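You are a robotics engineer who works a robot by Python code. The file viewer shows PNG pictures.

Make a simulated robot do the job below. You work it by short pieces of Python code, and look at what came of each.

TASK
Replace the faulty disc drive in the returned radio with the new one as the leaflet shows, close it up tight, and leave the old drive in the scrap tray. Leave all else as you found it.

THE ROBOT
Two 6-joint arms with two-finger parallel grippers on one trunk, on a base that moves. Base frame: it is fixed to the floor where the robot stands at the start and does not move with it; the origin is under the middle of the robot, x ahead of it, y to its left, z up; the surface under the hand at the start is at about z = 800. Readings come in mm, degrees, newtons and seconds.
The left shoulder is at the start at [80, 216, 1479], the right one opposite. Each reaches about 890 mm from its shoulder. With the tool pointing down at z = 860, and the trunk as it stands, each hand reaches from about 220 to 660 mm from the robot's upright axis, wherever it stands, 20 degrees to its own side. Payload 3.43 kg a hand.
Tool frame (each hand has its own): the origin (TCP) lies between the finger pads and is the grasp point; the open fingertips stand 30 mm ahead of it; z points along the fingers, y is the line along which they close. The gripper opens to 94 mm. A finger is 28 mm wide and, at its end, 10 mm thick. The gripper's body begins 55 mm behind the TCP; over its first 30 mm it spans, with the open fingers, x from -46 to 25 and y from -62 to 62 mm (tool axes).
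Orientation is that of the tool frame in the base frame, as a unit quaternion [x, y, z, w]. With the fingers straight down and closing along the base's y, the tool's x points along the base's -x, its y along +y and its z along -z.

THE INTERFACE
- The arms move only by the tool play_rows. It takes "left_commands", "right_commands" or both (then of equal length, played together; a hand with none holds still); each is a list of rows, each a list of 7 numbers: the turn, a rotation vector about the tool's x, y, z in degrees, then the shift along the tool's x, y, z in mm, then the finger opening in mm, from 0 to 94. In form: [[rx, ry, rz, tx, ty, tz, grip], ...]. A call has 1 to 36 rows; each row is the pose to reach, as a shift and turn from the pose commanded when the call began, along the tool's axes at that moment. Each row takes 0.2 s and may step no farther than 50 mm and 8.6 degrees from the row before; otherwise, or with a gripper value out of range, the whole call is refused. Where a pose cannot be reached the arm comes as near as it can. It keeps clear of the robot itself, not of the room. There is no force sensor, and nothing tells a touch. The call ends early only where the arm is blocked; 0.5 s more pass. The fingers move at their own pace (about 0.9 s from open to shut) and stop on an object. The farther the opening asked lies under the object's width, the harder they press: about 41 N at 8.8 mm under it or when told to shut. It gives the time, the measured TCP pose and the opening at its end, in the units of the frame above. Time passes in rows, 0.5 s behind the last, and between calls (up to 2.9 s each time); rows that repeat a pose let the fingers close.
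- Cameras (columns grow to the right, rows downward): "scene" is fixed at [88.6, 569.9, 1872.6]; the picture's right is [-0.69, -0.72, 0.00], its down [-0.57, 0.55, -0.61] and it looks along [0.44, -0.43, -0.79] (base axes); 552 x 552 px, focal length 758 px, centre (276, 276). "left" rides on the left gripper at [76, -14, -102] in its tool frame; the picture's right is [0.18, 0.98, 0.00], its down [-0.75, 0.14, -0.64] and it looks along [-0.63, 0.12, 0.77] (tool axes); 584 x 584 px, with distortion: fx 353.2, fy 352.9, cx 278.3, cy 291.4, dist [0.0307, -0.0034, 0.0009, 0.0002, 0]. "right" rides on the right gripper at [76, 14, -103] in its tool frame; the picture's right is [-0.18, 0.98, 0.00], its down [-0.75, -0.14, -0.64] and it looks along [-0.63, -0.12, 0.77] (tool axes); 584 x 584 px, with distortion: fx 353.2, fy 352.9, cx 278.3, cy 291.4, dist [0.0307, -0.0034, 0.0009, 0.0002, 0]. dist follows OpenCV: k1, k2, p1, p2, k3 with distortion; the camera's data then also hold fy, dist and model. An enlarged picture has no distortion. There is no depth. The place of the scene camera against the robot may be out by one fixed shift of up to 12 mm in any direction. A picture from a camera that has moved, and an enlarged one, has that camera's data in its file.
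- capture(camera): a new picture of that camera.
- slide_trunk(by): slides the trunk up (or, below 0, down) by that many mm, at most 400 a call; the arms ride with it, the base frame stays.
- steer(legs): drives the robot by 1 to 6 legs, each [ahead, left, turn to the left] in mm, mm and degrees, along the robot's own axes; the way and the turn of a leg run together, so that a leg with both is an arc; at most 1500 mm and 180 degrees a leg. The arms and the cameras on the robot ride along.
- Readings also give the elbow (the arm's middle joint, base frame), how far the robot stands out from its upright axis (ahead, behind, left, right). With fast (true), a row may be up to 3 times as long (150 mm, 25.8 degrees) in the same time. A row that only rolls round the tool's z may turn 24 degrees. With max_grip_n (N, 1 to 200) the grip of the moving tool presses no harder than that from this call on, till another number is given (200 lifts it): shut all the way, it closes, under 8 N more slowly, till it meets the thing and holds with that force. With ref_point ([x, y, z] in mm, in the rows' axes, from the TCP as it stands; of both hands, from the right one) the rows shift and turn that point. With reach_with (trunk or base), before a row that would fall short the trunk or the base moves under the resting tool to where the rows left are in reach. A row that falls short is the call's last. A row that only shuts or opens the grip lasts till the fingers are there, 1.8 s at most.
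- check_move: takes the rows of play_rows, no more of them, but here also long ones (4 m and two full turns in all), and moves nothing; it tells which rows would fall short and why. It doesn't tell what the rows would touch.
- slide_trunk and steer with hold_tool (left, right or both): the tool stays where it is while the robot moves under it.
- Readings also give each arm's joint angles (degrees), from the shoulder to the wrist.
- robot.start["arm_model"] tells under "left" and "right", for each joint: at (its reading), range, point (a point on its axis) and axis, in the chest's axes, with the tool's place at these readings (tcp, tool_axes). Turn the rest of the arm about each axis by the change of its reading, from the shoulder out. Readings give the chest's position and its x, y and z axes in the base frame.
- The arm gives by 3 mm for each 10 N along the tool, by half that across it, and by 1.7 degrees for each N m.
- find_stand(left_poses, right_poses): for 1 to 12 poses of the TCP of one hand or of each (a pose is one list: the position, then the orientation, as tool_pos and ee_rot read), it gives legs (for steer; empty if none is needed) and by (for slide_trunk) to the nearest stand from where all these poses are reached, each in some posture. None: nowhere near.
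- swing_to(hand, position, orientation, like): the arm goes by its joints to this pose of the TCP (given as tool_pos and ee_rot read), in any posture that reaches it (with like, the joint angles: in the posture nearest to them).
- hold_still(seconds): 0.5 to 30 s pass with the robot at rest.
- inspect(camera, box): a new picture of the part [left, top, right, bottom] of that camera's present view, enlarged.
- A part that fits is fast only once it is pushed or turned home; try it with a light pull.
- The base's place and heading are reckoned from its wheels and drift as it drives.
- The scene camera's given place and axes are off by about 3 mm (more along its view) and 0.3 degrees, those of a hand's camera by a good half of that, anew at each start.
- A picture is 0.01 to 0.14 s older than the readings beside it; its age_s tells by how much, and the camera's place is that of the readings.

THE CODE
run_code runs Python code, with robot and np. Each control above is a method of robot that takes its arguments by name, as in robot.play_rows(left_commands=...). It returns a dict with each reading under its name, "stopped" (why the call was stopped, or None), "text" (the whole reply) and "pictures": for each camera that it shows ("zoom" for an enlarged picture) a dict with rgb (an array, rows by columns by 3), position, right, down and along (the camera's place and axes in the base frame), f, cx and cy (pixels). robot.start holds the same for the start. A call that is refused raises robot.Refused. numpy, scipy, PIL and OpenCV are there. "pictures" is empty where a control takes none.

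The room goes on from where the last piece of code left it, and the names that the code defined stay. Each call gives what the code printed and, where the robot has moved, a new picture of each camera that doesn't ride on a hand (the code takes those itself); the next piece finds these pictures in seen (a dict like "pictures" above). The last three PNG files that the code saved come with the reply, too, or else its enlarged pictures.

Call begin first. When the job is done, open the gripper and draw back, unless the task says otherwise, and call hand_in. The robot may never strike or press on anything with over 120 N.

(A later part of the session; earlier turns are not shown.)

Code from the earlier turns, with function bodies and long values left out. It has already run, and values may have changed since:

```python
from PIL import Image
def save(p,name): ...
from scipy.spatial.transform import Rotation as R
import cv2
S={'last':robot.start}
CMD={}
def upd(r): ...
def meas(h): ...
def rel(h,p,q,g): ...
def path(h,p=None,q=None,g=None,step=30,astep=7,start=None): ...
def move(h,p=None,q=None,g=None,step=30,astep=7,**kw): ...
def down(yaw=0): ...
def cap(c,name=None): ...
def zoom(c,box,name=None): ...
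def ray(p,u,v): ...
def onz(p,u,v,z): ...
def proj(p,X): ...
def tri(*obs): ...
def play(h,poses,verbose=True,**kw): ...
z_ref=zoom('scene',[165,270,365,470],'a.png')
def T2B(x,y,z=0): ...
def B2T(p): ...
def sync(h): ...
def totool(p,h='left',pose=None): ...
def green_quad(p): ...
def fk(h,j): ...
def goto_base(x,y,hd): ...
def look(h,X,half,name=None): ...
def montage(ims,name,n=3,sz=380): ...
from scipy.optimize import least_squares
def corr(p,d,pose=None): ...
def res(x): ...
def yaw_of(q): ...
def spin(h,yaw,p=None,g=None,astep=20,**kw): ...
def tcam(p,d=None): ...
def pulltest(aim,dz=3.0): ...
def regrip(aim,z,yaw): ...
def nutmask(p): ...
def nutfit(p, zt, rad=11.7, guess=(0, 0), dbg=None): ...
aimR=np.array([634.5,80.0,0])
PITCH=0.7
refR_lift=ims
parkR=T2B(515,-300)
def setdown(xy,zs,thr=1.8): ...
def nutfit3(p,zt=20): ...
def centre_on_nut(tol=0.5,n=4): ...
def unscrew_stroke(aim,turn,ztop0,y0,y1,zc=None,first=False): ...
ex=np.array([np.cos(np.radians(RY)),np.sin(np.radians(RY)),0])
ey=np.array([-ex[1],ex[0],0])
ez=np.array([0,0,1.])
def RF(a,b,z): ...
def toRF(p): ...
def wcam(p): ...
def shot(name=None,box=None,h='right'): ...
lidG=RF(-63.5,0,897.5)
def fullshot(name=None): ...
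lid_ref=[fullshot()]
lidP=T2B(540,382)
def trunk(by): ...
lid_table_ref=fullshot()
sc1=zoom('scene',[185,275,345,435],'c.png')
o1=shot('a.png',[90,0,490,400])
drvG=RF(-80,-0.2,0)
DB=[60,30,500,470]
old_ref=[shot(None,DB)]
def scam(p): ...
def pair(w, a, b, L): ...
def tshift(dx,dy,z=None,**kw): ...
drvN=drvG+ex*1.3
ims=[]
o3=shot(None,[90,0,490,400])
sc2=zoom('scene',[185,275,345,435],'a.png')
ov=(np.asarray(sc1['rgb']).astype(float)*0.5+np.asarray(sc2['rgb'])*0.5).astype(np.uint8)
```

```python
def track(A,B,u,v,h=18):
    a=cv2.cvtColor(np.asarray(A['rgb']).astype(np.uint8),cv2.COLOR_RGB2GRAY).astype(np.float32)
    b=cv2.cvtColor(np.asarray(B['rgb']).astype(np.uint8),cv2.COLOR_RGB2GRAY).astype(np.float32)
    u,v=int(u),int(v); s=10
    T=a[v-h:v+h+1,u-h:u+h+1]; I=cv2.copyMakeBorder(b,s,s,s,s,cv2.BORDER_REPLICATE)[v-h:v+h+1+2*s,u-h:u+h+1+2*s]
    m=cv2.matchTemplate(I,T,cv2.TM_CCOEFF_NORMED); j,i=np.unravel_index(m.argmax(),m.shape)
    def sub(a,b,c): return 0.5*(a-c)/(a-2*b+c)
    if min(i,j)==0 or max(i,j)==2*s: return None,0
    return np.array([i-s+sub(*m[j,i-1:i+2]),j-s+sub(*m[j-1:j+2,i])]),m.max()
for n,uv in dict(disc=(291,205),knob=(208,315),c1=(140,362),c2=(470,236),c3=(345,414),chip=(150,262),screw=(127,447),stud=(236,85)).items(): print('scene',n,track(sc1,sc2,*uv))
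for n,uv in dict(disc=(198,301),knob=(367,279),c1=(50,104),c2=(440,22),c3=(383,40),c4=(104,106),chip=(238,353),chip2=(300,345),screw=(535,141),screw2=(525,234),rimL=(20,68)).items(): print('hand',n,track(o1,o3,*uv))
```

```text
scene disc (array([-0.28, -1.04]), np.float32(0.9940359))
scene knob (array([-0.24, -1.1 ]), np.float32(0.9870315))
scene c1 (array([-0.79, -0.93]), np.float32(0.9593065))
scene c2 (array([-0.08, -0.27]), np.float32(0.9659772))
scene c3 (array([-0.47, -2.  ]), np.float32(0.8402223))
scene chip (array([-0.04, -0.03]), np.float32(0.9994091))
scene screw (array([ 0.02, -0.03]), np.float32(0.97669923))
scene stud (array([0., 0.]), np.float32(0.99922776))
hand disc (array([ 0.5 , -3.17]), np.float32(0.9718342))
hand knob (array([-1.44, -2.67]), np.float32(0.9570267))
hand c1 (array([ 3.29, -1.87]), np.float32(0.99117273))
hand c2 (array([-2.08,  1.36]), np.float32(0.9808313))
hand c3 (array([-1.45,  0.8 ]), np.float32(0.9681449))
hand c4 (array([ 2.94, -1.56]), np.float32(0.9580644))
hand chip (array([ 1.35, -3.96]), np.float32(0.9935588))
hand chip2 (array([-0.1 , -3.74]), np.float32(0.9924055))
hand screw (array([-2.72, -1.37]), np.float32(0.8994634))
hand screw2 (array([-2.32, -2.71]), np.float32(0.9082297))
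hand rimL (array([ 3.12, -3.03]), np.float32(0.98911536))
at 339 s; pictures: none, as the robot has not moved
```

```python
w1=wcam(o1); ws=scam(sc1)
stat=[((238,353),820),((300,345),828),((372,340),828),((535,141),830),((525,234),830),((20,68),863),((163,425),870),((22,250),830),((60,320),830),((467,310),818),((515,345),812)]
mov=[((198,301),845),((367,279),849),((50,104),838),((440,22),838),((383,40),843),((104,106),843),((150,340),838)]
movs=[((291,205),845),((208,315),849),((140,362),838),((470,236),838),((290,152),838),((330,455),838)]
def obs(L,A,B,w):
    out=[]
    for uv,z in L:
        d,q=track(A,B,*uv)
        if d is not None and q>0.88: out.append((onz(w,*uv,z),np.array(uv)+d))
    return out
Os,Om,Oc=obs(stat,o1,o3,w1),obs(mov,o1,o3,w1),obs(movs,sc1,sc2,ws); print(len(Os),len(Om),len(Oc))
c0=drvG+[0,0,840]
def res(x):
    w=dict(w1); Rw=R.from_rotvec(np.radians(x[3:6])); w['position']=w1['position']+x[:3]
    for kk in('right','down','along'): w[kk]=Rw.apply(w1[kk])
    f=lambda X:c0+R.from_euler('z',x[9],degrees=True).apply(X-c0)+ex*x[6]+ey*x[7]+ez*x[8]
    return np.r_[np.ravel([proj(w,X)-uv for X,uv in Os]),np.ravel([proj(w,f(X))-uv for X,uv in Om]),np.ravel([proj(ws,f(X))-uv for X,uv in Oc]),x[3:6]]
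s_=least_squares(res,np.zeros(10),loss='soft_l1',f_scale=0.3); print(s_.x,np.std(s_.fun))
```

```text
10 7 6
[ 0.12  0.59  3.42 -0.2   0.    0.08  0.31 -0.21 -0.01 -0.11] 0.491880328653432
at 339 s; pictures: none, as the robot has not moved
```

```python
move('right',lidP+[0,0,855],step=10,g=24)
move('right',lidP+[-0.7,0,843.5],step=5)
a=fullshot()
pts=dict(l1=(288,76),l2=(481,33),l3=(462,162),hL=(429,311),hR=(176,345))
for n,uv in pts.items(): print(n,track(lid_table_ref,a,*uv,h=12))
save(a,'a.png')
```

```text
right at [412.6 518.2 854.5] err [ 2.42 -0.72 -0.5 ] rot err [-0.13  0.1   0.01] open 24.5 t 339.6
right at [411.8 517.9 842.2] err [ 2.32 -1.02 -1.3 ] rot err [-0.13  0.1   0.01] open 24.5 t 340.6
l1 (array([3.41, 1.06]), np.float32(0.95307356))
l2 (array([4.04, 1.94]), np.float32(0.9693758))
l3 (array([3.03, 1.87]), np.float32(0.9933583))
hL (array([1.85, 2.1 ]), np.float32(0.9717739))
hR (None, 0)
at 341 s; pictures: scene, a.png
```

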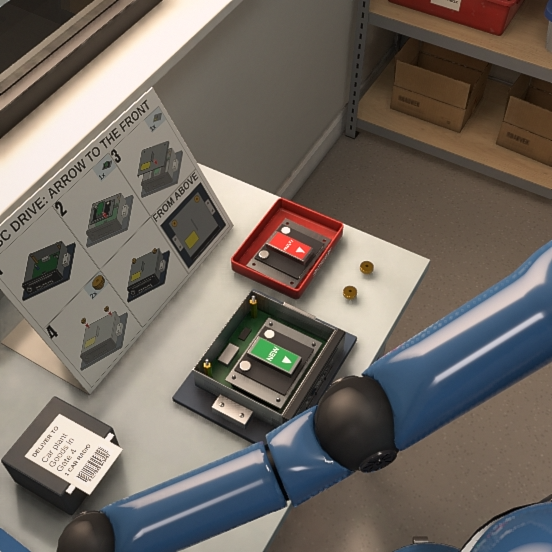

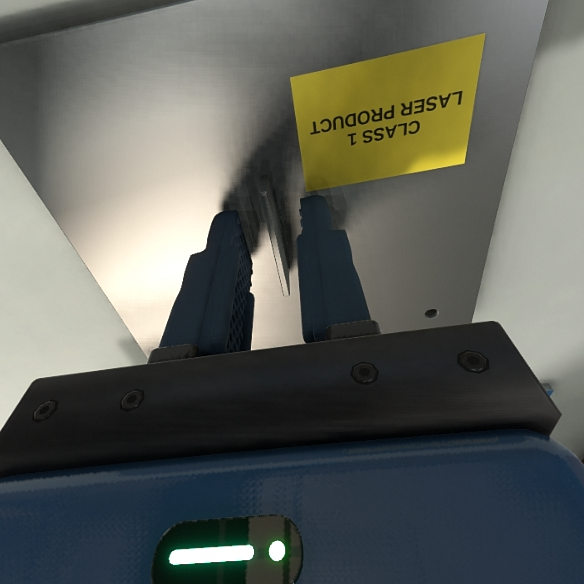

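```python
tshift(-0.6,1.0,844)
move('right',g=0)
play('right',[tuple(CMD['right'])]*2)
tshift(0,0,880,step=10)
trunk(90)
move('right',lidG+[-1.2,0,70],step=25)
move('right',lidG+[-1.2,0,28],step=10)
a=fullshot('a.png')
for n,uv in pts.items(): print(n,track(lid_ref[4],a,*uv,h=10))
save(lid_ref[4],'b.png')
ov=(np.asarray(a['rgb']).astype(float)*0.5+np.asarray(lid_ref[4]['rgb'])*0.5).astype(np.uint8); Image.fromarray(ov).save('c.png')
```

```text
right at [412.2 517.4 843. ] err [ 2.43 -2.65 -1.  ] rot err [-0.13  0.1   0.01] open 24.5 t 341.0
right at [412.3 517.7 842.8] err [ 2.53 -2.35 -1.2 ] rot err [-0.13  0.1  -0.1 ] open 2.4 t 341.8
right at [412.3 517.7 842.8] err [ 2.53 -2.35 -1.2 ] rot err [-0.13  0.1  -0.1 ] open 2.1 t 342.3
right at [412.1 517.7 880.7] err [ 2.33 -2.35  0.7 ] rot err [-0.13  0.1   0.01] open 2.1 t 343.5
left meas-cmd [0.37 1.22 0.  ]
right meas-cmd [ 1.13 -1.95 -2.  ]
chest [25.7, 160.5, 1451.4] None
right at [553.8 126.8 968.2] err [ 1.03 -2.43  0.7 ] rot err [-0.13  0.1   0.01] open 2.1 t 349.1
right at [555.1 125.7 926. ] err [ 2.33 -3.53  0.5 ] rot err [-0.13  0.1   0.01] open 2.1 t 350.3
l1 (array([-0.04, -0.77]), np.float32(0.9954724))
l2 (array([-0.04, -0.88]), np.float32(0.9957198))
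l3 (array([ 0.16, -0.68]), np.float32(0.9829958))
hL (array([0.17, 0.11]), np.float32(0.9808168))
hR (array([-0.29,  0.06]), np.float32(0.9531705))
at 350 s; pictures: scene, a.png, b.png, c.png
```

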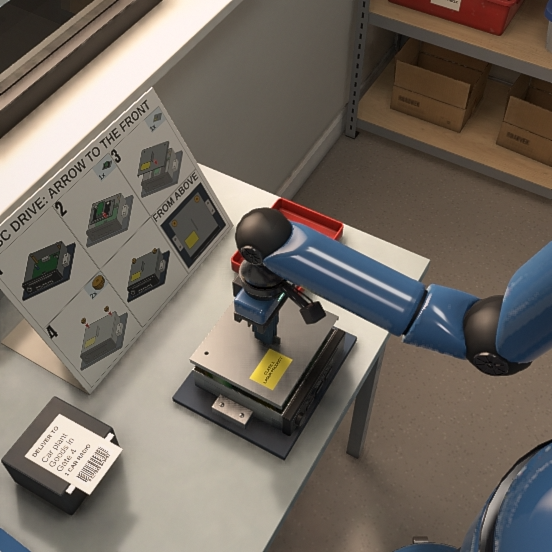

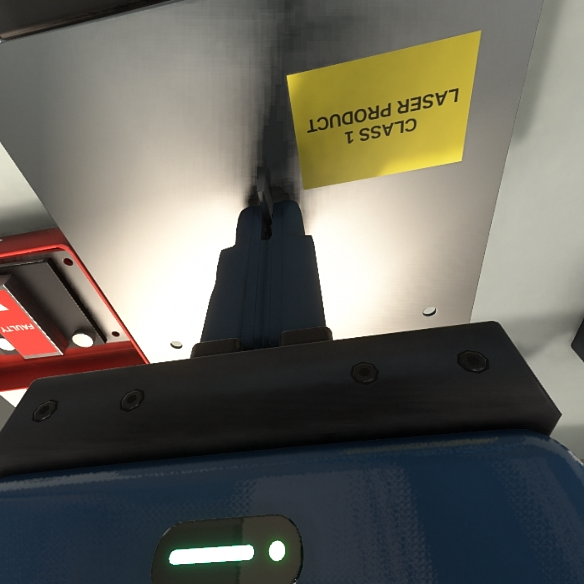

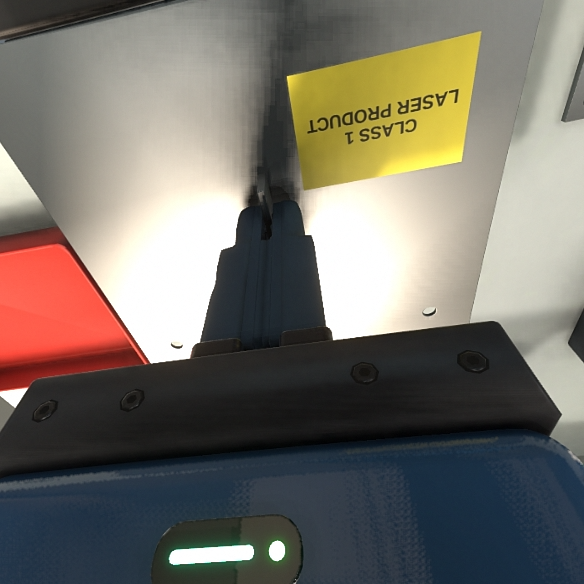

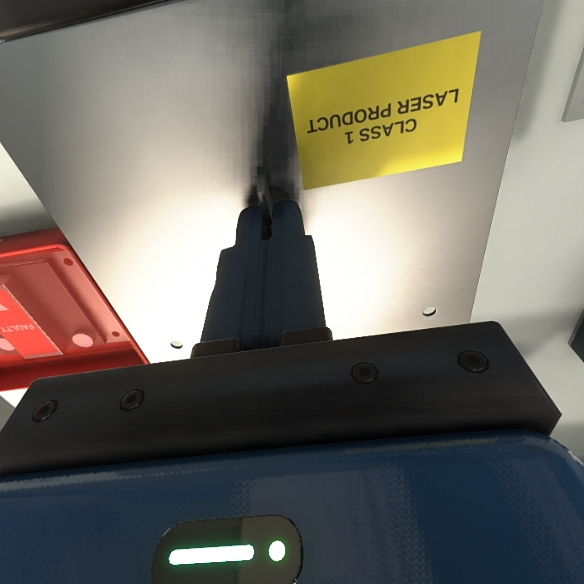

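```python
OFF=np.array([-1.6,2.1,0])
move('right',lidG+OFF+[0,0,34],verbose=True)
move('right',lidG+OFF+[0,0,28],step=3)
zs=zoom('scene',[165,270,365,470],'a.png')
a=fullshot()
for n,uv in dict(front=(100,22),front2=(30,35),box=(572,340),tray=(62,232)).items(): print(n,track(lid_ref[4],a,*uv,h=10))
move('right',lidG+OFF+[0,0,16],step=3)
b=fullshot()
zs2=zoom('scene',[177,325,237,385],'b.png')
ov=(np.asarray(b['rgb']).astype(float)*0.5+np.asarray(lid_ref[3]['rgb'])*0.5).astype(np.uint8); Image.fromarray(ov).save('c.png')
```

```text
right at [554.2 128.8 931.4] err [ 1.83 -2.53 -0.1 ] rot err [-0.13  0.1   0.01] open 2.1 t 350.8
right at [553.6 130.2 925. ] err [ 1.23 -1.13 -0.5 ] rot err [-0.13  0.1   0.01] open 2.1 t 351.5
front (array([ 0.  , -1.02]), np.float32(0.9800486))
front2 (array([ 9.48, -2.98]), np.float32(0.83195096))
box (array([0.06, 3.04]), np.float32(0.99852616))
tray (array([ 0.03, -0.01]), np.float32(0.9972923))
right at [554.4 127.8 914.5] err [ 2.03 -3.53  1.  ] rot err [-0.13  0.1   0.01] open 2.1 t 352.7
at 353 s; pictures: scene, a.png, b.png, c.png
```

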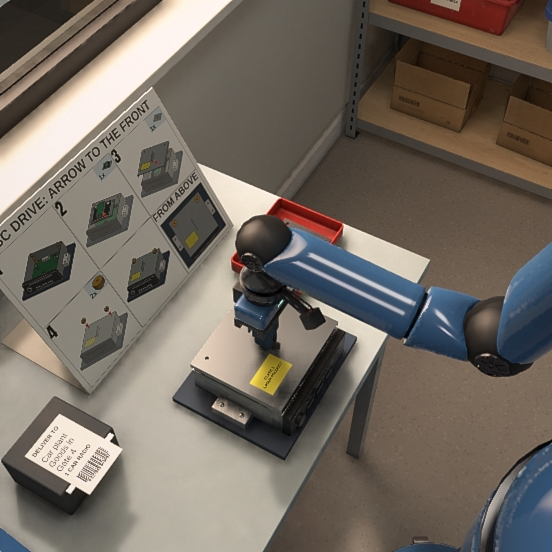

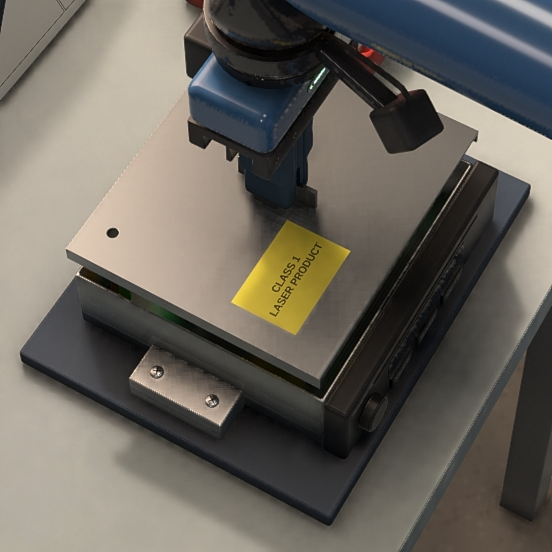

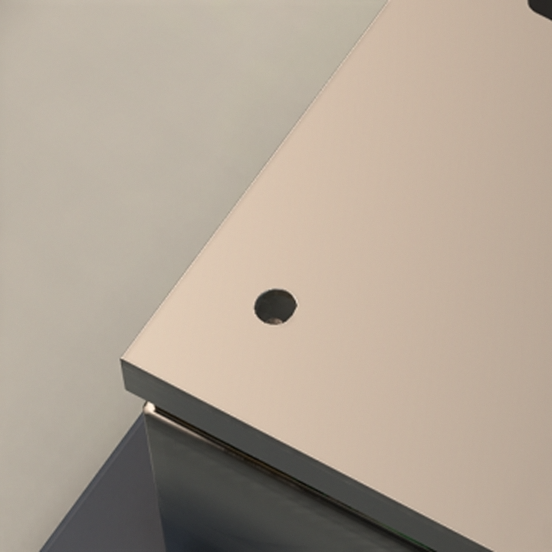

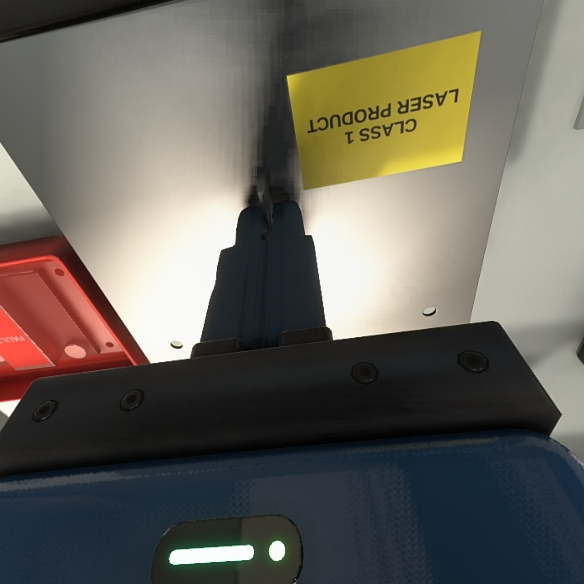

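```python
OFF=np.array([-1.0,2.1,0])
move('right',lidG+OFF+[0,0,13.5],step=3)
def holes():
    return [shot(None,[146,315,206,375]),shot(None,[399,281,459,341]),zoom('scene',[192,345,222,375])]
montage(holes(),'a.png')
```

```text
right at [554.4 129.2 911. ] err [ 1.43 -2.13  0.  ] rot err [-0.13  0.1   0.01] open 2.1 t 353.2
at 353 s; pictures: scene, a.png
```

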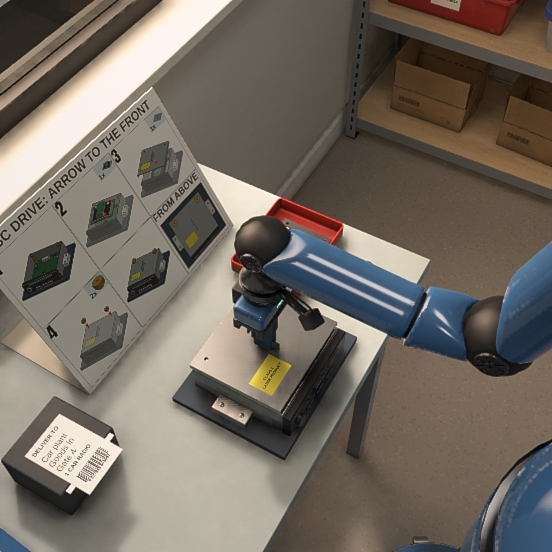

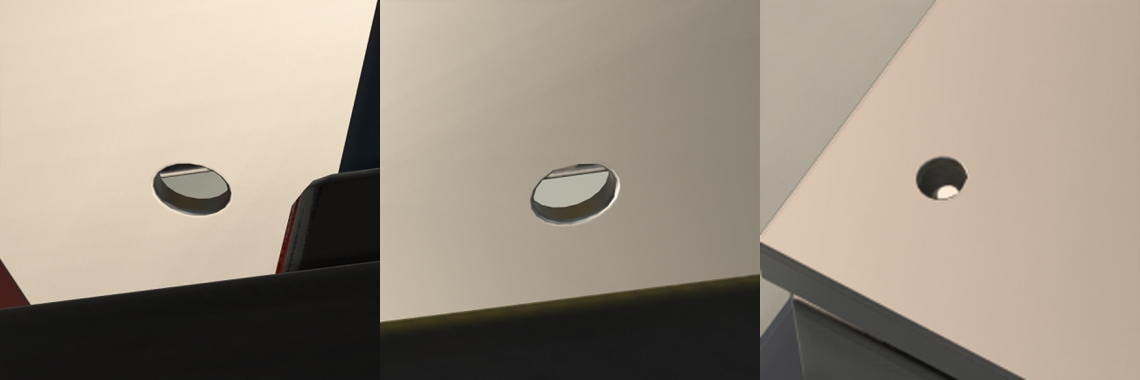

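```python
OFF=np.array([-1.3,1.9,0]); ims=[]
for dz in (11,9,6,3,0.5,-2):
    move('right',lidG+OFF+[0,0,dz],step=2)
    if dz in(9,6,-2): ims+=holes()
    if meas('right')[0][2]-CMD['right'][0][2]>2.5: print('held up at',dz); break
montage(ims+([] if dz in (9,6,-2) else holes()),'a.png')
```

```text
right at [555.5 129.1 909.2] err [ 2.83 -2.03  0.7 ] rot err [-0.02  0.11  0.13] open 2.1 t 353.9
right at [555.5 129.2 907.3] err [ 2.83 -1.93  0.8 ] rot err [0.   0.   0.13] open 2.1 t 354.4
right at [553.9 128.3 904.2] err [ 1.23 -2.83  0.7 ] rot err [-0.11 -0.02  0.01] open 2.1 t 355.0
right at [554.9 129.4 900.4] err [ 2.23 -1.73 -0.1 ] rot err [-0.03  0.23  0.13] open 2.6 t 355.7
right at [555.2 127.8 899.1] err [ 2.53 -3.33  1.1 ] rot err [-0.13  0.1   0.13] open 2.3 t 356.4
right at [553.4 128.  896. ] err [ 0.73 -3.13  0.5 ] rot err [-0.13  0.1   0.13] open 2.3 t 357.0
at 357 s; pictures: scene, a.png
```

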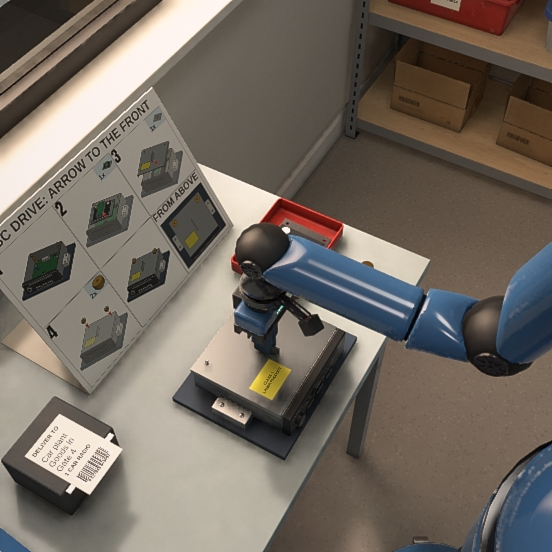

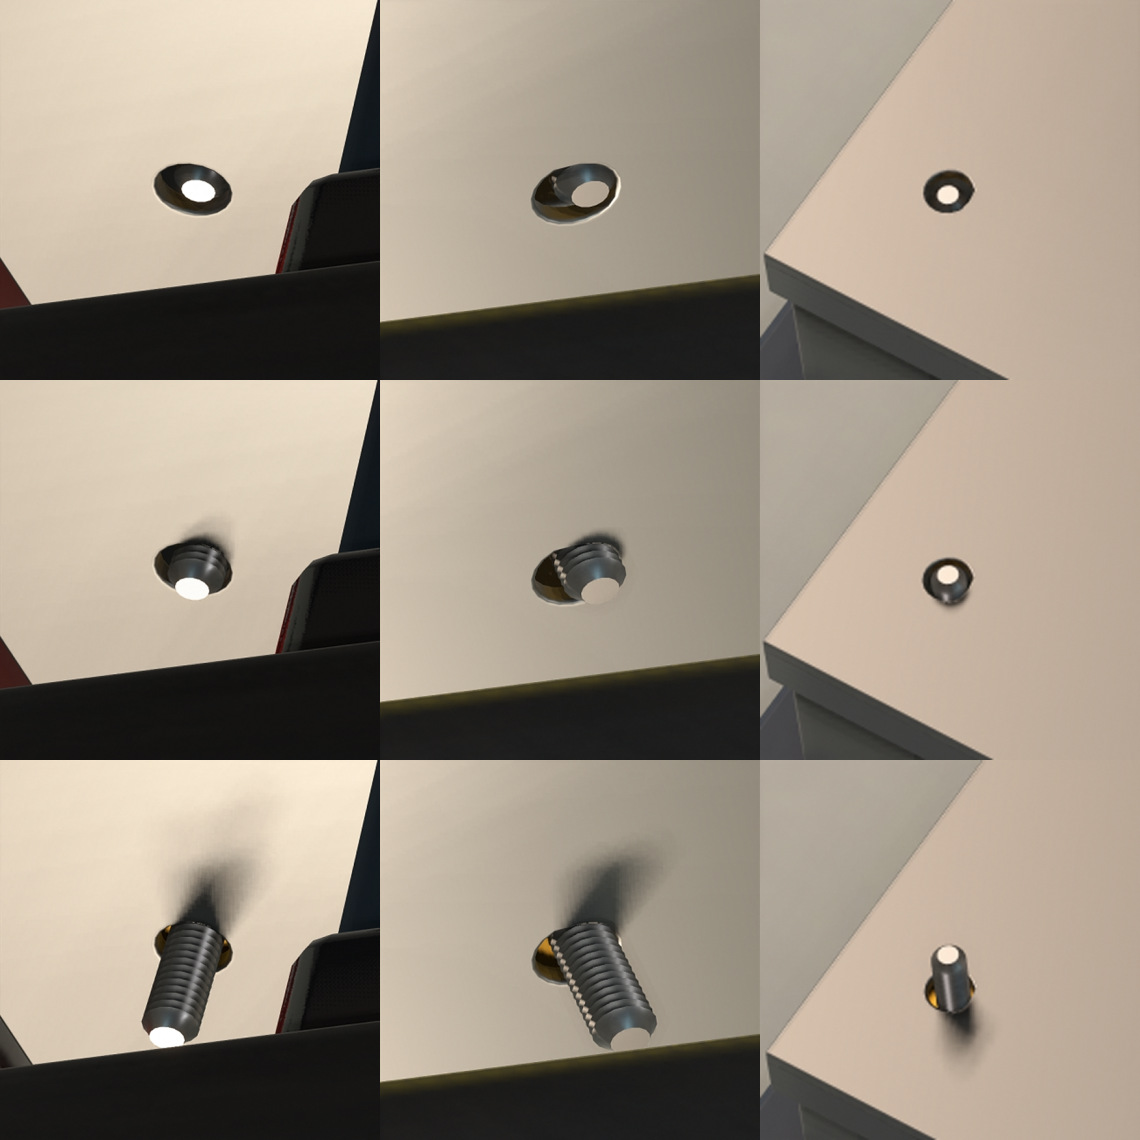

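```python
for dz in (-3.5,-5):
    move('right',lidG+OFF+[0,0,dz],step=2)
    if meas('right')[0][2]-CMD['right'][0][2]>2.5: break
move('right',lidG+OFF+[0,0,-1.5])
move('right',g=26)
move('right',lidG+OFF+[0,0,48],step=12)
move('right',parkR+OFF+[0,0,945],g=44,step=40)
zs=zoom('scene',[165,270,365,470],'a.png')
for n,uv in dict(lab1=(234,327),lab2=(349,278),lab3=(297,359),fin=(241,190),cBL=(72,277),cFL=(322,403),cFR=(474,160),screw=(156,372)).items(): print(n,track(z_ref,zs,*uv,h=12))
```

```text
right at [553.2 128.3 895.9] err [ 0.53 -2.83  1.9 ] rot err [-0.23 -0.03  0.01] open 2.2 t 357.6
right at [553.2 128.3 895.9] err [ 0.53 -2.83  3.4 ] rot err [-0.23 -0.03  0.01] open 2.0 t 357.8
right at [553.3 128.3 896. ] err [ 0.63 -2.83  0.  ] rot err [-0.1  -0.13  0.13] open 2.0 t 358.3
right at [553.6 129.1 895.2] err [ 0.93 -2.03 -0.8 ] rot err [-0.1  -0.13  0.13] open 26.4 t 359.3
right at [555.7 129.5 946.4] err [ 3.03 -1.63  0.9 ] rot err [ 0.03 -0.23  0.13] open 26.4 t 360.7
right at [ 578.1 -143.7  946.4] err [ 0.65 -3.21  1.4 ] rot err [0.11 0.02 0.01] open 44.3 t 362.6
lab1 (array([-1.24, -1.09]), np.float32(0.9914546))
lab2 (array([-1.27, -0.91]), np.float32(0.9933212))
lab3 (array([-1.3 , -1.12]), np.float32(0.99131244))
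fin (array([-1.13, -0.91]), np.float32(0.99650794))
cBL (array([-0.72, -0.94]), np.float32(0.9733601))
cFL (array([ 0.18, -0.03]), np.float32(0.86564183))
cFR (array([ 0.11, -0.05]), np.float32(0.984718))
screw (array([-0.01, -0.04]), np.float32(0.9966304))
at 363 s; pictures: scene, a.png
```

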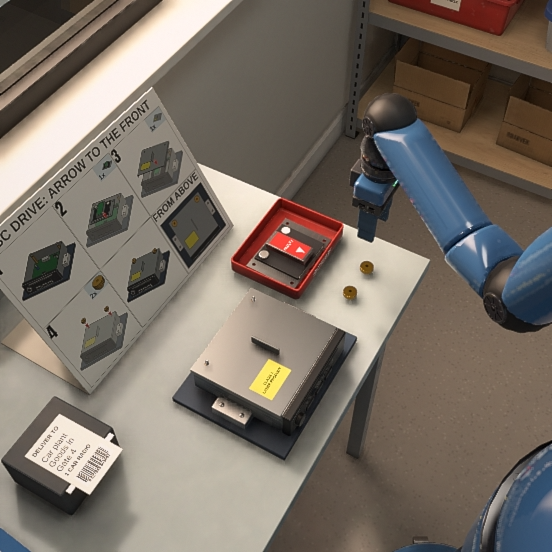

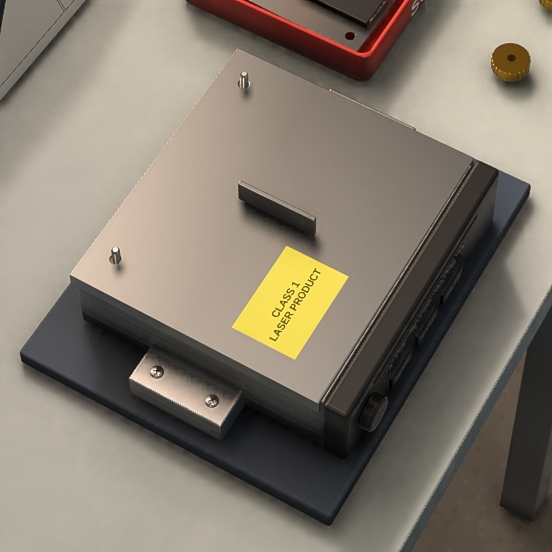

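```python
OFF=np.array([-1.5,2.4,0])
spin('right',125,astep=24)
move('right',parkR+OFF+[0,0,852],step=20,g=40)
z,X=centre_on_nut(tol=0.7,n=2); save(z,'a.png')
print(S['last']['right_joint angles'])
```

```text
right at [ 578.2 -142.8  944. ] err [ 0.75 -2.31 -1.  ] rot err [-0.21 -0.15 -0.03] open 44.3 t 364.1
right at [ 578.9 -141.3  851.9] err [ 1.65 -1.31 -0.1 ] rot err [-0.15 -0.05 -0.03] open 40.3 t 365.6
  nut in tool [-0.58  1.91 37.31] sd 0.08 -> world [ 575.35 -140.61  814.69]
  nut in tool [-0.08 -0.5  38.22] sd 0.08 -> world [ 575.91 -140.19  813.78]
[32.2, 12.4, 0.0, 75.5, -0.1, -87.7, -140.8]
at 366 s; pictures: scene, a.png
```

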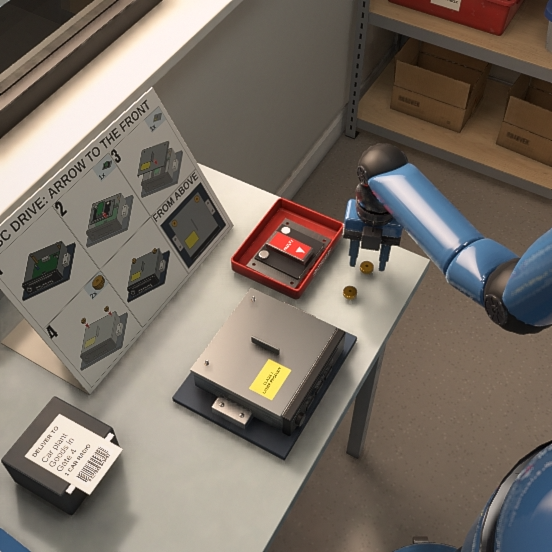

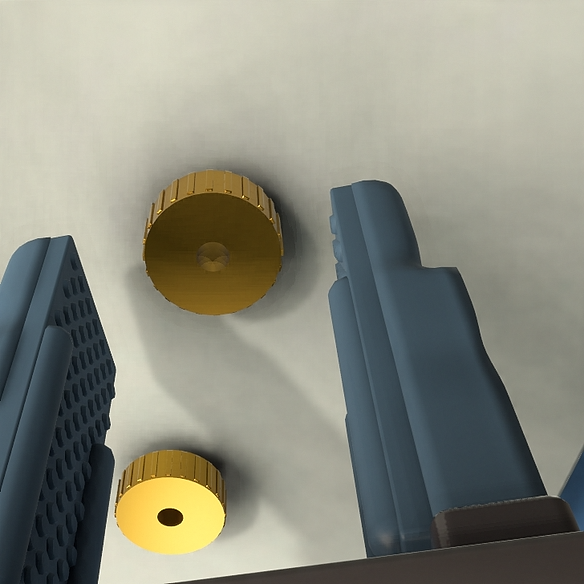

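```python
tshift(0,0,833.6,step=6)
z,X=centre_on_nut(tol=0.5,n=4)
move('right',g=0)
play('right',[tuple(CMD['right'])]*2)
tshift(0,0,945,step=20)
spin('right',180,p=aimR+OFF+[0,0,945],astep=8)
move('right',aimR+OFF+[0,0,940],step=3)
a=shot('a.png'); save(refR_lift[3],'b.png')
ov=(np.asarray(a['rgb']).astype(float)*0.5+np.asarray(refR_lift[3]['rgb'])*0.5).astype(np.uint8); Image.fromarray(ov).save('c.png')
for n,uv in dict(stud=(214,186),screw1=(419,207),screw2=(462,314),nut=(214,345)).items(): print(n,track(refR_lift[3],a,*uv,h=14))
```

```text
right at [ 578.5 -143.3  834. ] err [ 2.96 -2.76  0.4 ] rot err [-0.15 -0.05 -0.03] open 40.3 t 367.6
  nut in tool [ 0.22 -0.17 17.35] sd 0.07 -> world [ 575.81 -140.63  816.25]
right at [ 578.  -142.3  833.3] err [ 2.46 -1.76 -0.3 ] rot err [-0.31 -0.1  -0.03] open 22.6 t 368.5
right at [ 578.  -142.4  833.3] err [ 2.46 -1.86 -0.3 ] rot err [-0.31 -0.1  -0.03] open 22.6 t 369.0
right at [ 576.5 -141.7  944.3] err [ 0.96 -1.16 -0.7 ] rot err [-0.15 -0.05 -0.03] open 22.6 t 370.7
right at [634.4  81.7 946.2] err [ 1.4 -0.7  1.2] rot err [-0.   -0.   -0.23] open 22.6 t 372.8
right at [633.8  80.3 939.4] err [ 0.8 -2.1 -0.6] rot err [-0.   -0.   -0.23] open 22.6 t 373.6
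stud (array([3.77, 3.15]), np.float32(0.9529701))
screw1 (array([2.35, 2.04]), np.float32(0.9624507))
screw2 (array([2.2 , 1.14]), np.float32(0.9654297))
nut (array([0.65, 6.23]), np.float32(0.7440255))
at 374 s; pictures: scene, a.png, b.png, c.png
```

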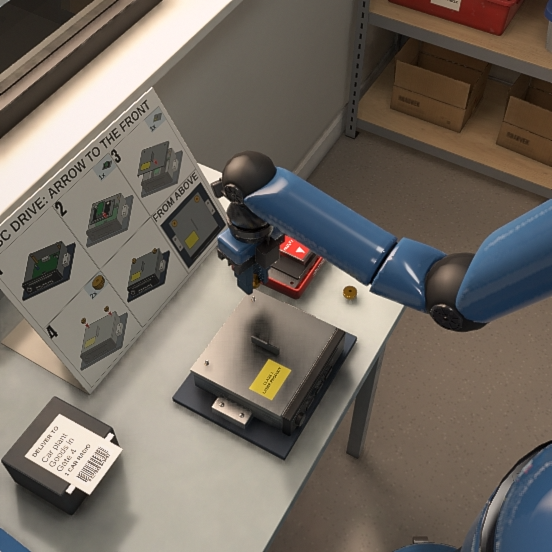

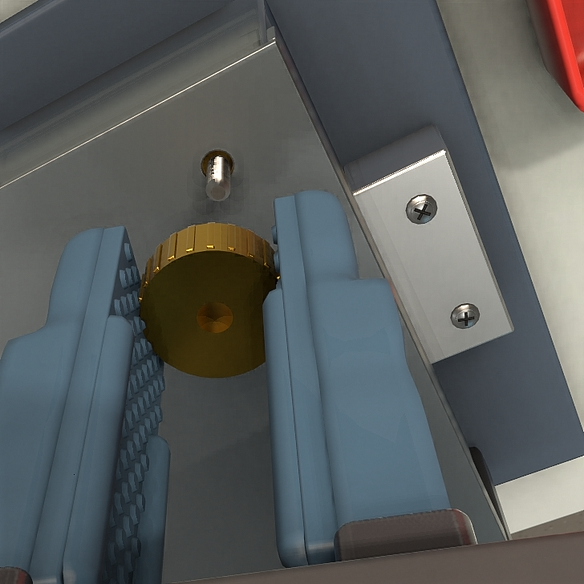

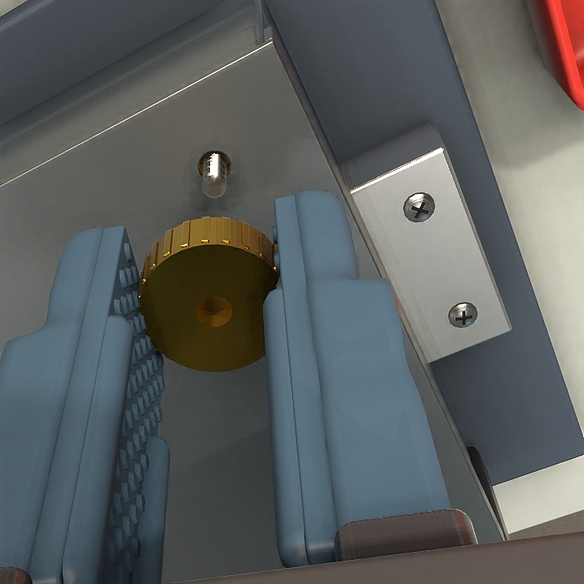

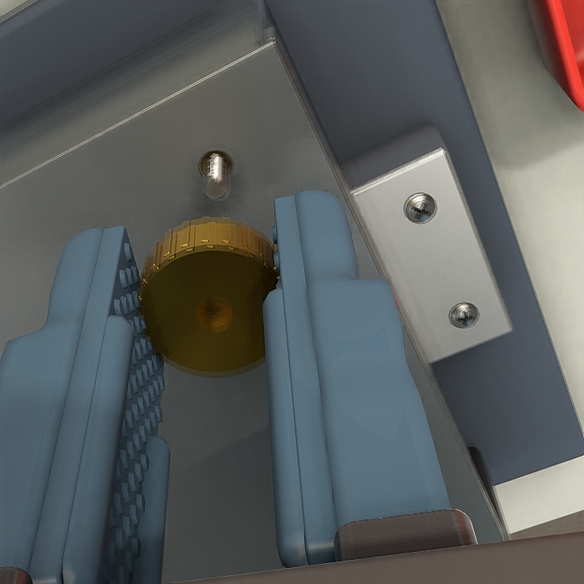

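```python
w=tcam(a); wr=tcam(refR_lift[3])
print('now  stud',onz(w,218,193.5,64),'nut',onz(w,214.5,317,19.0))
print('ref  stud',onz(wr,214.2,190.3,64),'nut',onz(wr,214,311,19.8))
zz1=shot('a.png',[240,165,310,265])
```

```text
now  stud [-0.61  0.12 64.  ] nut [-0.66 -0.03 19.  ]
ref  stud [ 0.19 -0.49 64.  ] nut [-0.04  0.   19.8 ]
at 374 s; pictures: a.png
```

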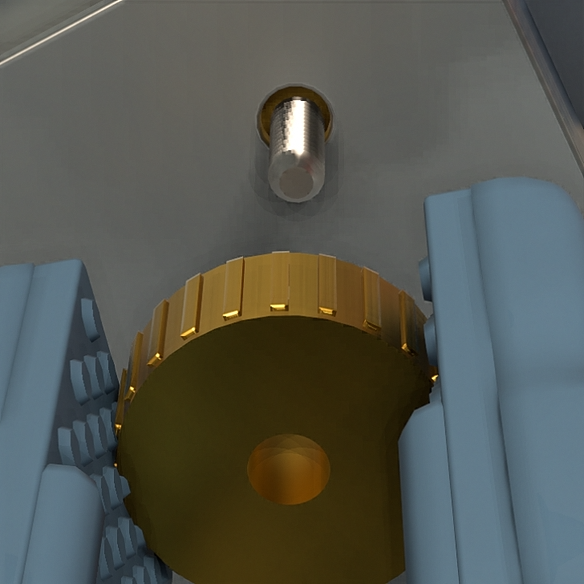

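```python
aR=aimR+OFF; ims=[]
move('right',aR+[0,0,922],step=6); ims.append(shot())
for z in (915,910,907,904,902,900,898.5):
    move('right',aR+[0,0,z],step=2.5); ims.append(shot())
    if meas('right')[0][2]-z>2.3: break
montage(ims[-6:],'a.png')
```

```text
right at [634.3  80.6 921.5] err [ 1.3 -1.8 -0.5] rot err [-0.   -0.   -0.23] open 22.6 t 374.6
right at [634.6  79.5 916.3] err [ 1.6 -2.9  1.3] rot err [-0.   -0.   -0.23] open 22.6 t 375.6
right at [635.5  80.7 911.2] err [ 2.5 -1.7  1.2] rot err [-0.   -0.   -0.23] open 22.6 t 376.2
right at [634.2  80.1 907.1] err [ 1.2 -2.3  0.1] rot err [-0.   -0.   -0.23] open 22.6 t 377.1
right at [634.6  81.  902.8] err [ 1.6 -1.4 -1.2] rot err [-0.   -0.   -0.23] open 22.6 t 377.7
right at [634.7  80.  902.4] err [ 1.7 -2.4  0.4] rot err [-0.   -0.11 -0.34] open 22.6 t 378.4
right at [634.   78.8 900.8] err [ 1.  -3.6  0.8] rot err [-0.11 -0.11 -0.23] open 22.6 t 378.7
right at [634.   78.8 900.8] err [ 1.  -3.6  2.3] rot err [-0.11 -0.23 -0.23] open 22.6 t 379.1
at 379 s; pictures: scene, a.png
```

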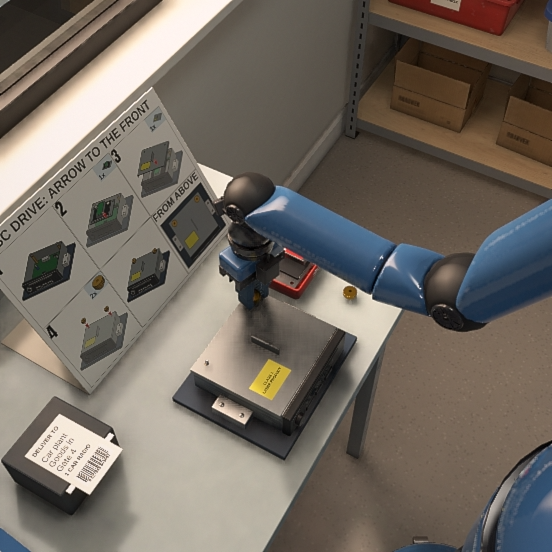

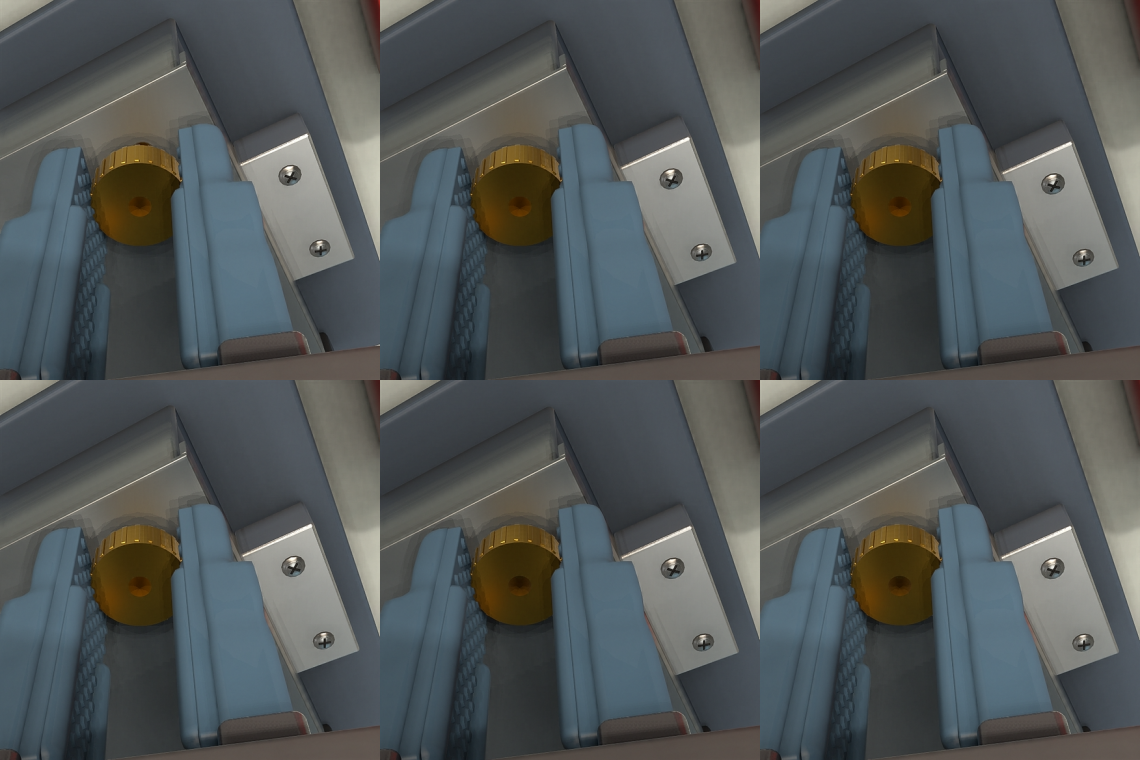

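```python
ims=[]
for f in (0.25,0.5,0.75,1):
    spin('right',180-320*f,p=aR+[0,0,899-0.6*f],astep=15); ims.append(shot())
d,zc=pulltest(aR,dz=5.0)
ims.append(shot())
montage(ims,'a.png')
tR=320
```

```text
right at [634.   78.9 900.6] err [ 1.   -3.5   1.75] rot err [-0.15 -0.18 -0.18] open 22.6 t 380.8
right at [634.1  78.8 900.4] err [ 1.1 -3.6  1.7] rot err [ 0.02 -0.11 -0.08] open 22.6 t 382.3
right at [634.3  79.7 900.7] err [ 1.3  -2.7   2.15] rot err [-0.21 -0.14 -0.  ] open 22.6 t 383.8
right at [634.2  79.7 900.5] err [ 1.2 -2.7  2.1] rot err [-0.14 -0.29 -0.12] open 22.6 t 385.4
pull: rose 0.0 of 5.0
at 386 s; pictures: scene, a.png
```

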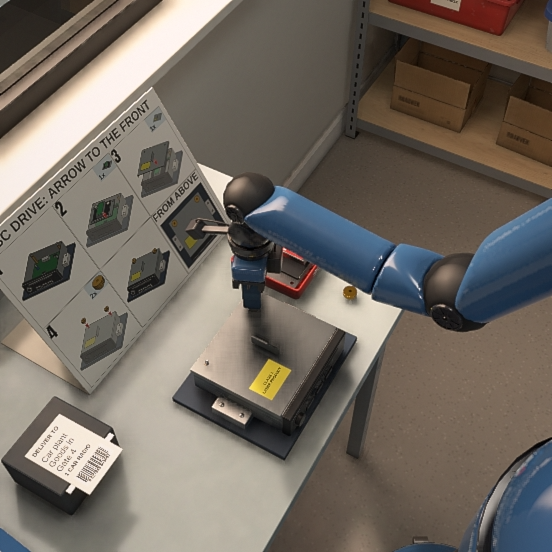

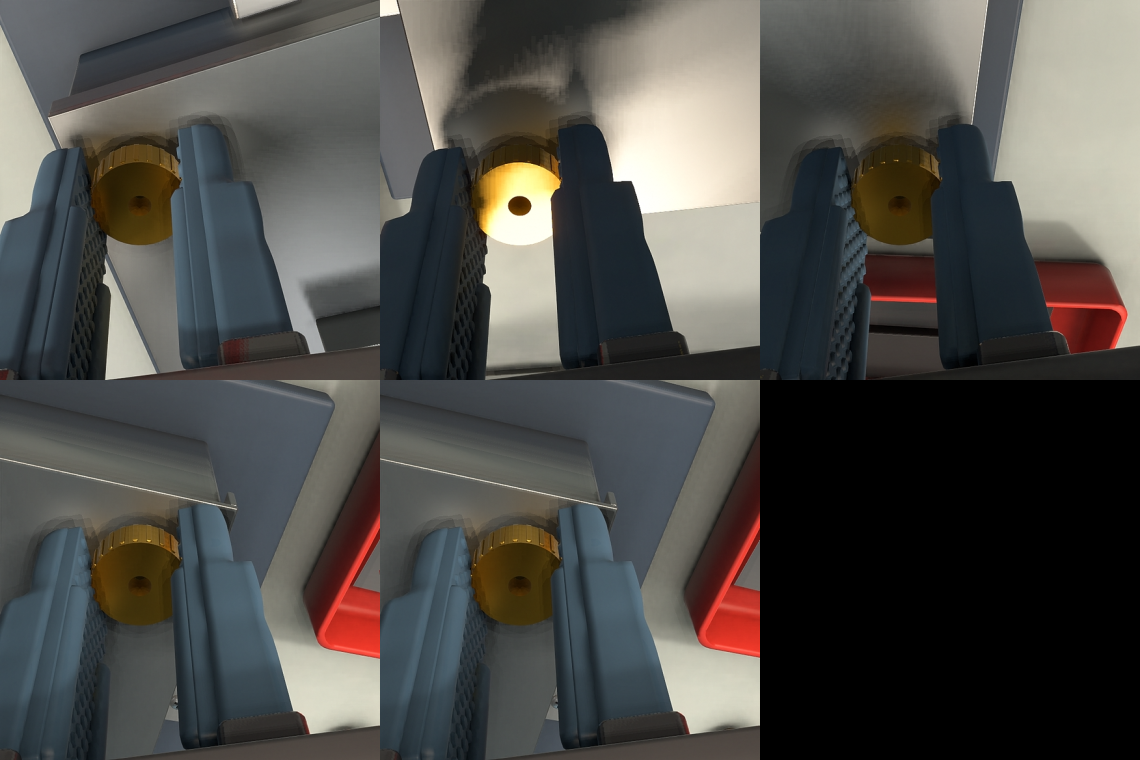

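```python
def screw_stroke(aim,done,y0,y1,parts=4,astep=18):
    zt=882.0-PITCH*done/360; zt=max(zt,879.2); zg=zt+19.4
    move('right',aim+[0,0,zg],verbose=False)
    move('right',g=40,verbose=False)
    spin('right',y0,astep=24,verbose=False)
    z,X=centre_on_nut()
    assert np.linalg.norm(X[:2])<1.5
    move('right',g=0); ims=[shot()]
    for f in np.arange(1,parts+1)/parts:
        spin('right',y0+(y1-y0)*f,p=aim+[0,0,zg-0.5-0.6*f*abs(y1-y0)/320],astep=astep); ims.append(shot())
    return ims
out=[]
for i in range(3):
    ims=screw_stroke(aR,tR,180,-140,parts=2); tR+=320; out+=ims; print('turned',tR)
montage(out,'a.png')
```

```text
nut in tool [-1.5  -0.13 20.1 ] sd 0.09 -> world [631.5   82.53 880.67]
  nut in tool [ 0.41  0.47 20.08] sd 0.09 -> world [632.06  82.05 880.7 ]
  nut in tool [-0.17  0.06 20.56] sd 0.08 -> world [631.85  82.04 880.22]
right at [634.7  80.2 901.6] err [ 2.68 -1.9   0.82] rot err [-0.   -0.   -0.11] open 22.1 t 392.3
right at [633.9  79.2 901.2] err [ 0.9  -3.2   1.22] rot err [ 0.11  0.02 -0.3 ] open 22.1 t 394.6
right at [633.8  79.3 900.9] err [ 0.8  -3.1   1.22] rot err [-0.04  0.11 -0.23] open 22.1 t 396.8
turned 640
  nut in tool [-0.79  0.01 20.64] sd 0.08 -> world [632.21  82.39 879.52]
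  nut in tool [-0.35 -0.57 19.53] sd 0.08 -> world [631.94  82.96 880.63]
  nut in tool [ 0.1  -0.02 19.72] sd 0.07 -> world [632.08  82.92 880.43]
right at [634.9  79.5 900.9] err [ 2.93 -3.4   0.74] rot err [-0.11  0.23  0.11] open 23.0 t 403.0
right at [635.1  79.5 900.5] err [ 2.1  -2.9   1.14] rot err [ 0.   0.  -0.3] open 23.0 t 405.3
right at [634.5  79.7 898.5] err [ 1.5  -2.7  -0.56] rot err [ 0.    0.   -0.12] open 23.0 t 407.4
turned 960
  nut in tool [-0.94 -0.24 20.58] sd 0.08 -> world [632.06  82.64 878.96]
  nut in tool [-0.07  0.57 19.36] sd 0.1 -> world [632.08  82.05 880.17]
  nut in tool [ 0.52 -0.23 20.11] sd 0.09 -> world [632.61  82.34 879.42]
  nut in tool [ 0.21 -0.22 20.43] sd 0.08 -> world [632.76  82.53 879.11]
right at [634.6  79.4 901.5] err [ 2.04 -2.92  1.97] rot err [-0.11 -0.34 -0.34] open 22.2 t 414.2
right at [634.8  79.5 901.1] err [ 1.8  -2.9   2.37] rot err [-0.09 -0.13 -0.3 ] open 22.2 t 416.4
right at [633.7  80.5 899.8] err [ 0.7  -1.9   1.37] rot err [ 0.22  0.08 -0.38] open 22.2 t 418.6
turned 1280
at 419 s; pictures: scene, a.png
```

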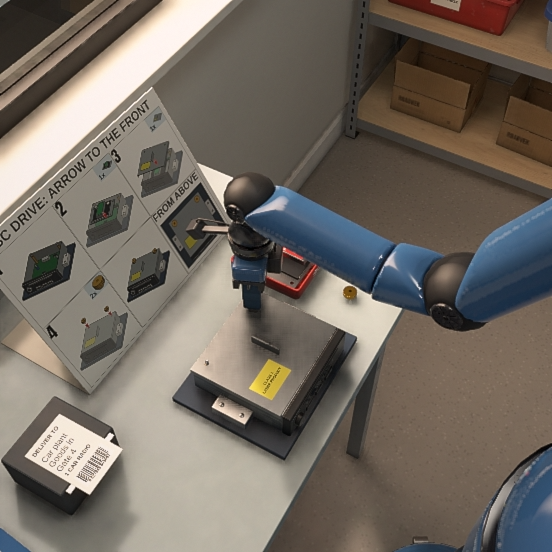

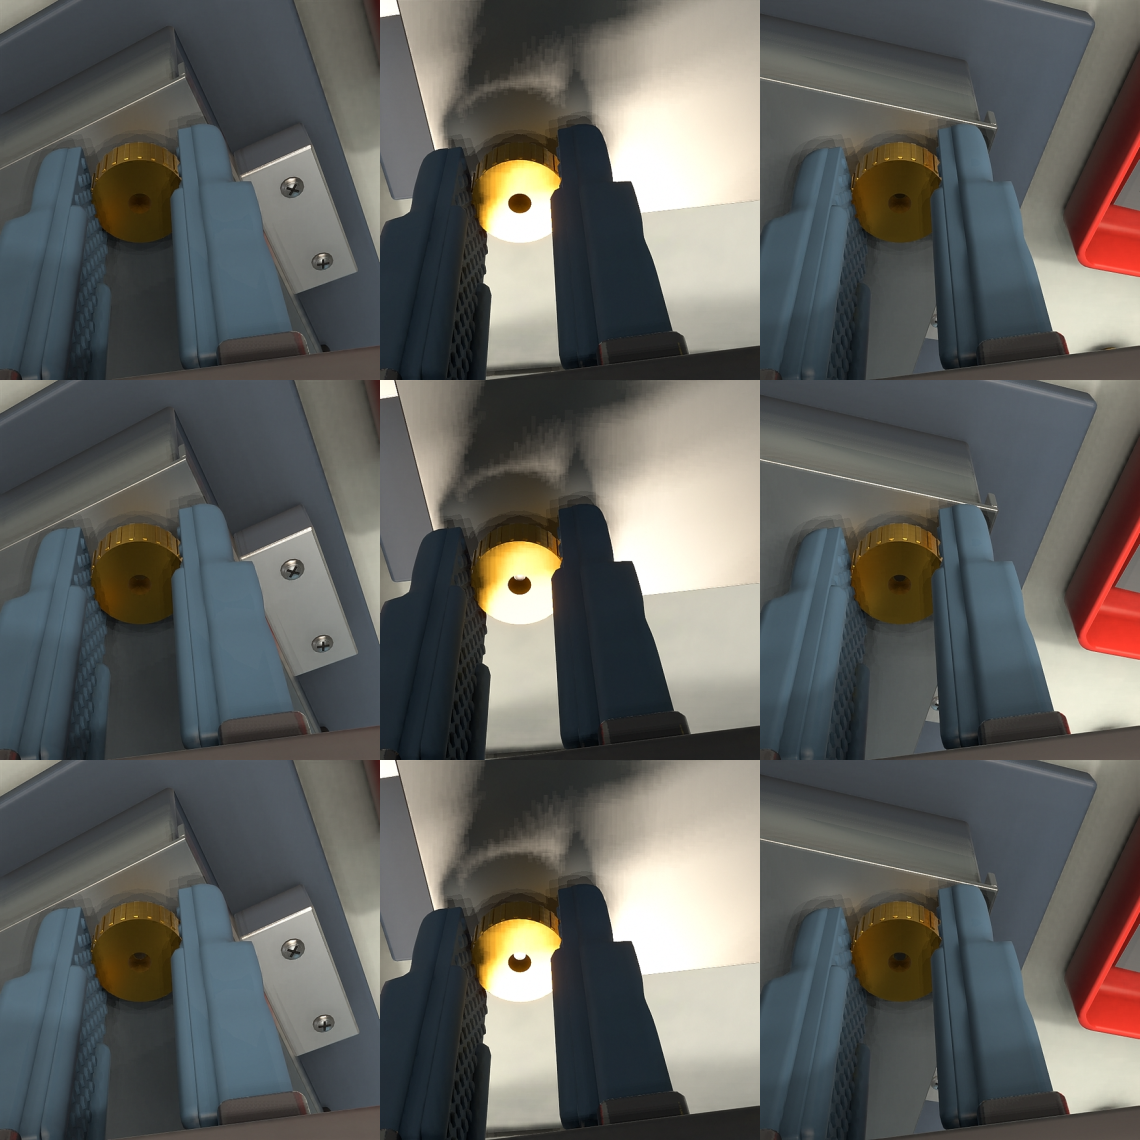

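```python
KB=[240,195,310,265]
def final_stroke(aim,y0,n=14,dy=22,zg=898.9,lim=1.2):
    move('right',aim+[0,0,zg],verbose=False)
    move('right',g=40,verbose=False)
    spin('right',y0,astep=24,verbose=False)
    z,X=centre_on_nut()
    assert np.linalg.norm(X[:2])<1.5
    move('right',g=0); ims=[shot(None,KB)]
    for i in range(1,n+1):
        r=spin('right',y0-dy*i,p=aim+[0,0,zg-0.5],astep=8,verbose=False); ims.append(shot(None,KB))
        lag=(meas('right')[1]*CMD['right'][1].inv()).as_rotvec(degrees=True)[2]
        print(dy*i,'lag',round(lag,2),'open',r['right_opening'],'j7',r['right_joint angles'][6],meas('right')[0])
        if lag>lim: break
    return ims
aR=np.array([632.5,82.4,0])
ims=final_stroke(aR,180)
montage(ims,'a.png',n=4,sz=290)
```

```text
nut in tool [-0.32 -0.19 20.04] sd 0.08 -> world [632.18  82.59 878.86]
right at [634.5  80.1 898.9] err [ 2.  -2.3  0. ] rot err [-0.11 -0.11 -0.23] open 22.1 t 423.8
22 lag -0.01 open 22.1 j7 -145.4 [634.5  80.2 898.8]
44 lag 0.06 open 22.1 j7 -123.4 [634.6  80.3 898.8]
66 lag -0.08 open 22.1 j7 -101.5 [634.7  80.4 898.8]
88 lag -0.38 open 22.1 j7 -79.2 [634.8  80.2 898.7]
110 lag 0.05 open 22.1 j7 -57.4 [635.2  81.1 898.8]
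132 lag -0.1 open 22.1 j7 -35.4 [635.3  81.1 898.8]
154 lag -0.1 open 22.1 j7 -13.4 [635.4  81.  898.8]
176 lag 0.13 open 22.1 j7 8.4 [635.4  80.9 898.8]
198 lag 0.17 open 22.1 j7 30.4 [635.4  80.8 898.7]
220 lag 0.48 open 22.1 j7 52.2 [635.3  80.8 898.7]
242 lag 0.41 open 22.1 j7 74.2 [635.2  80.7 898.7]
264 lag 0.16 open 22.1 j7 96.4 [635.1  80.7 898.6]
286 lag 0.47 open 22.1 j7 118.0 [635.   80.6 898.6]
308 lag 0.46 open 22.1 j7 139.9 [634.9  80.7 898.6]
at 437 s; pictures: scene, a.png
```

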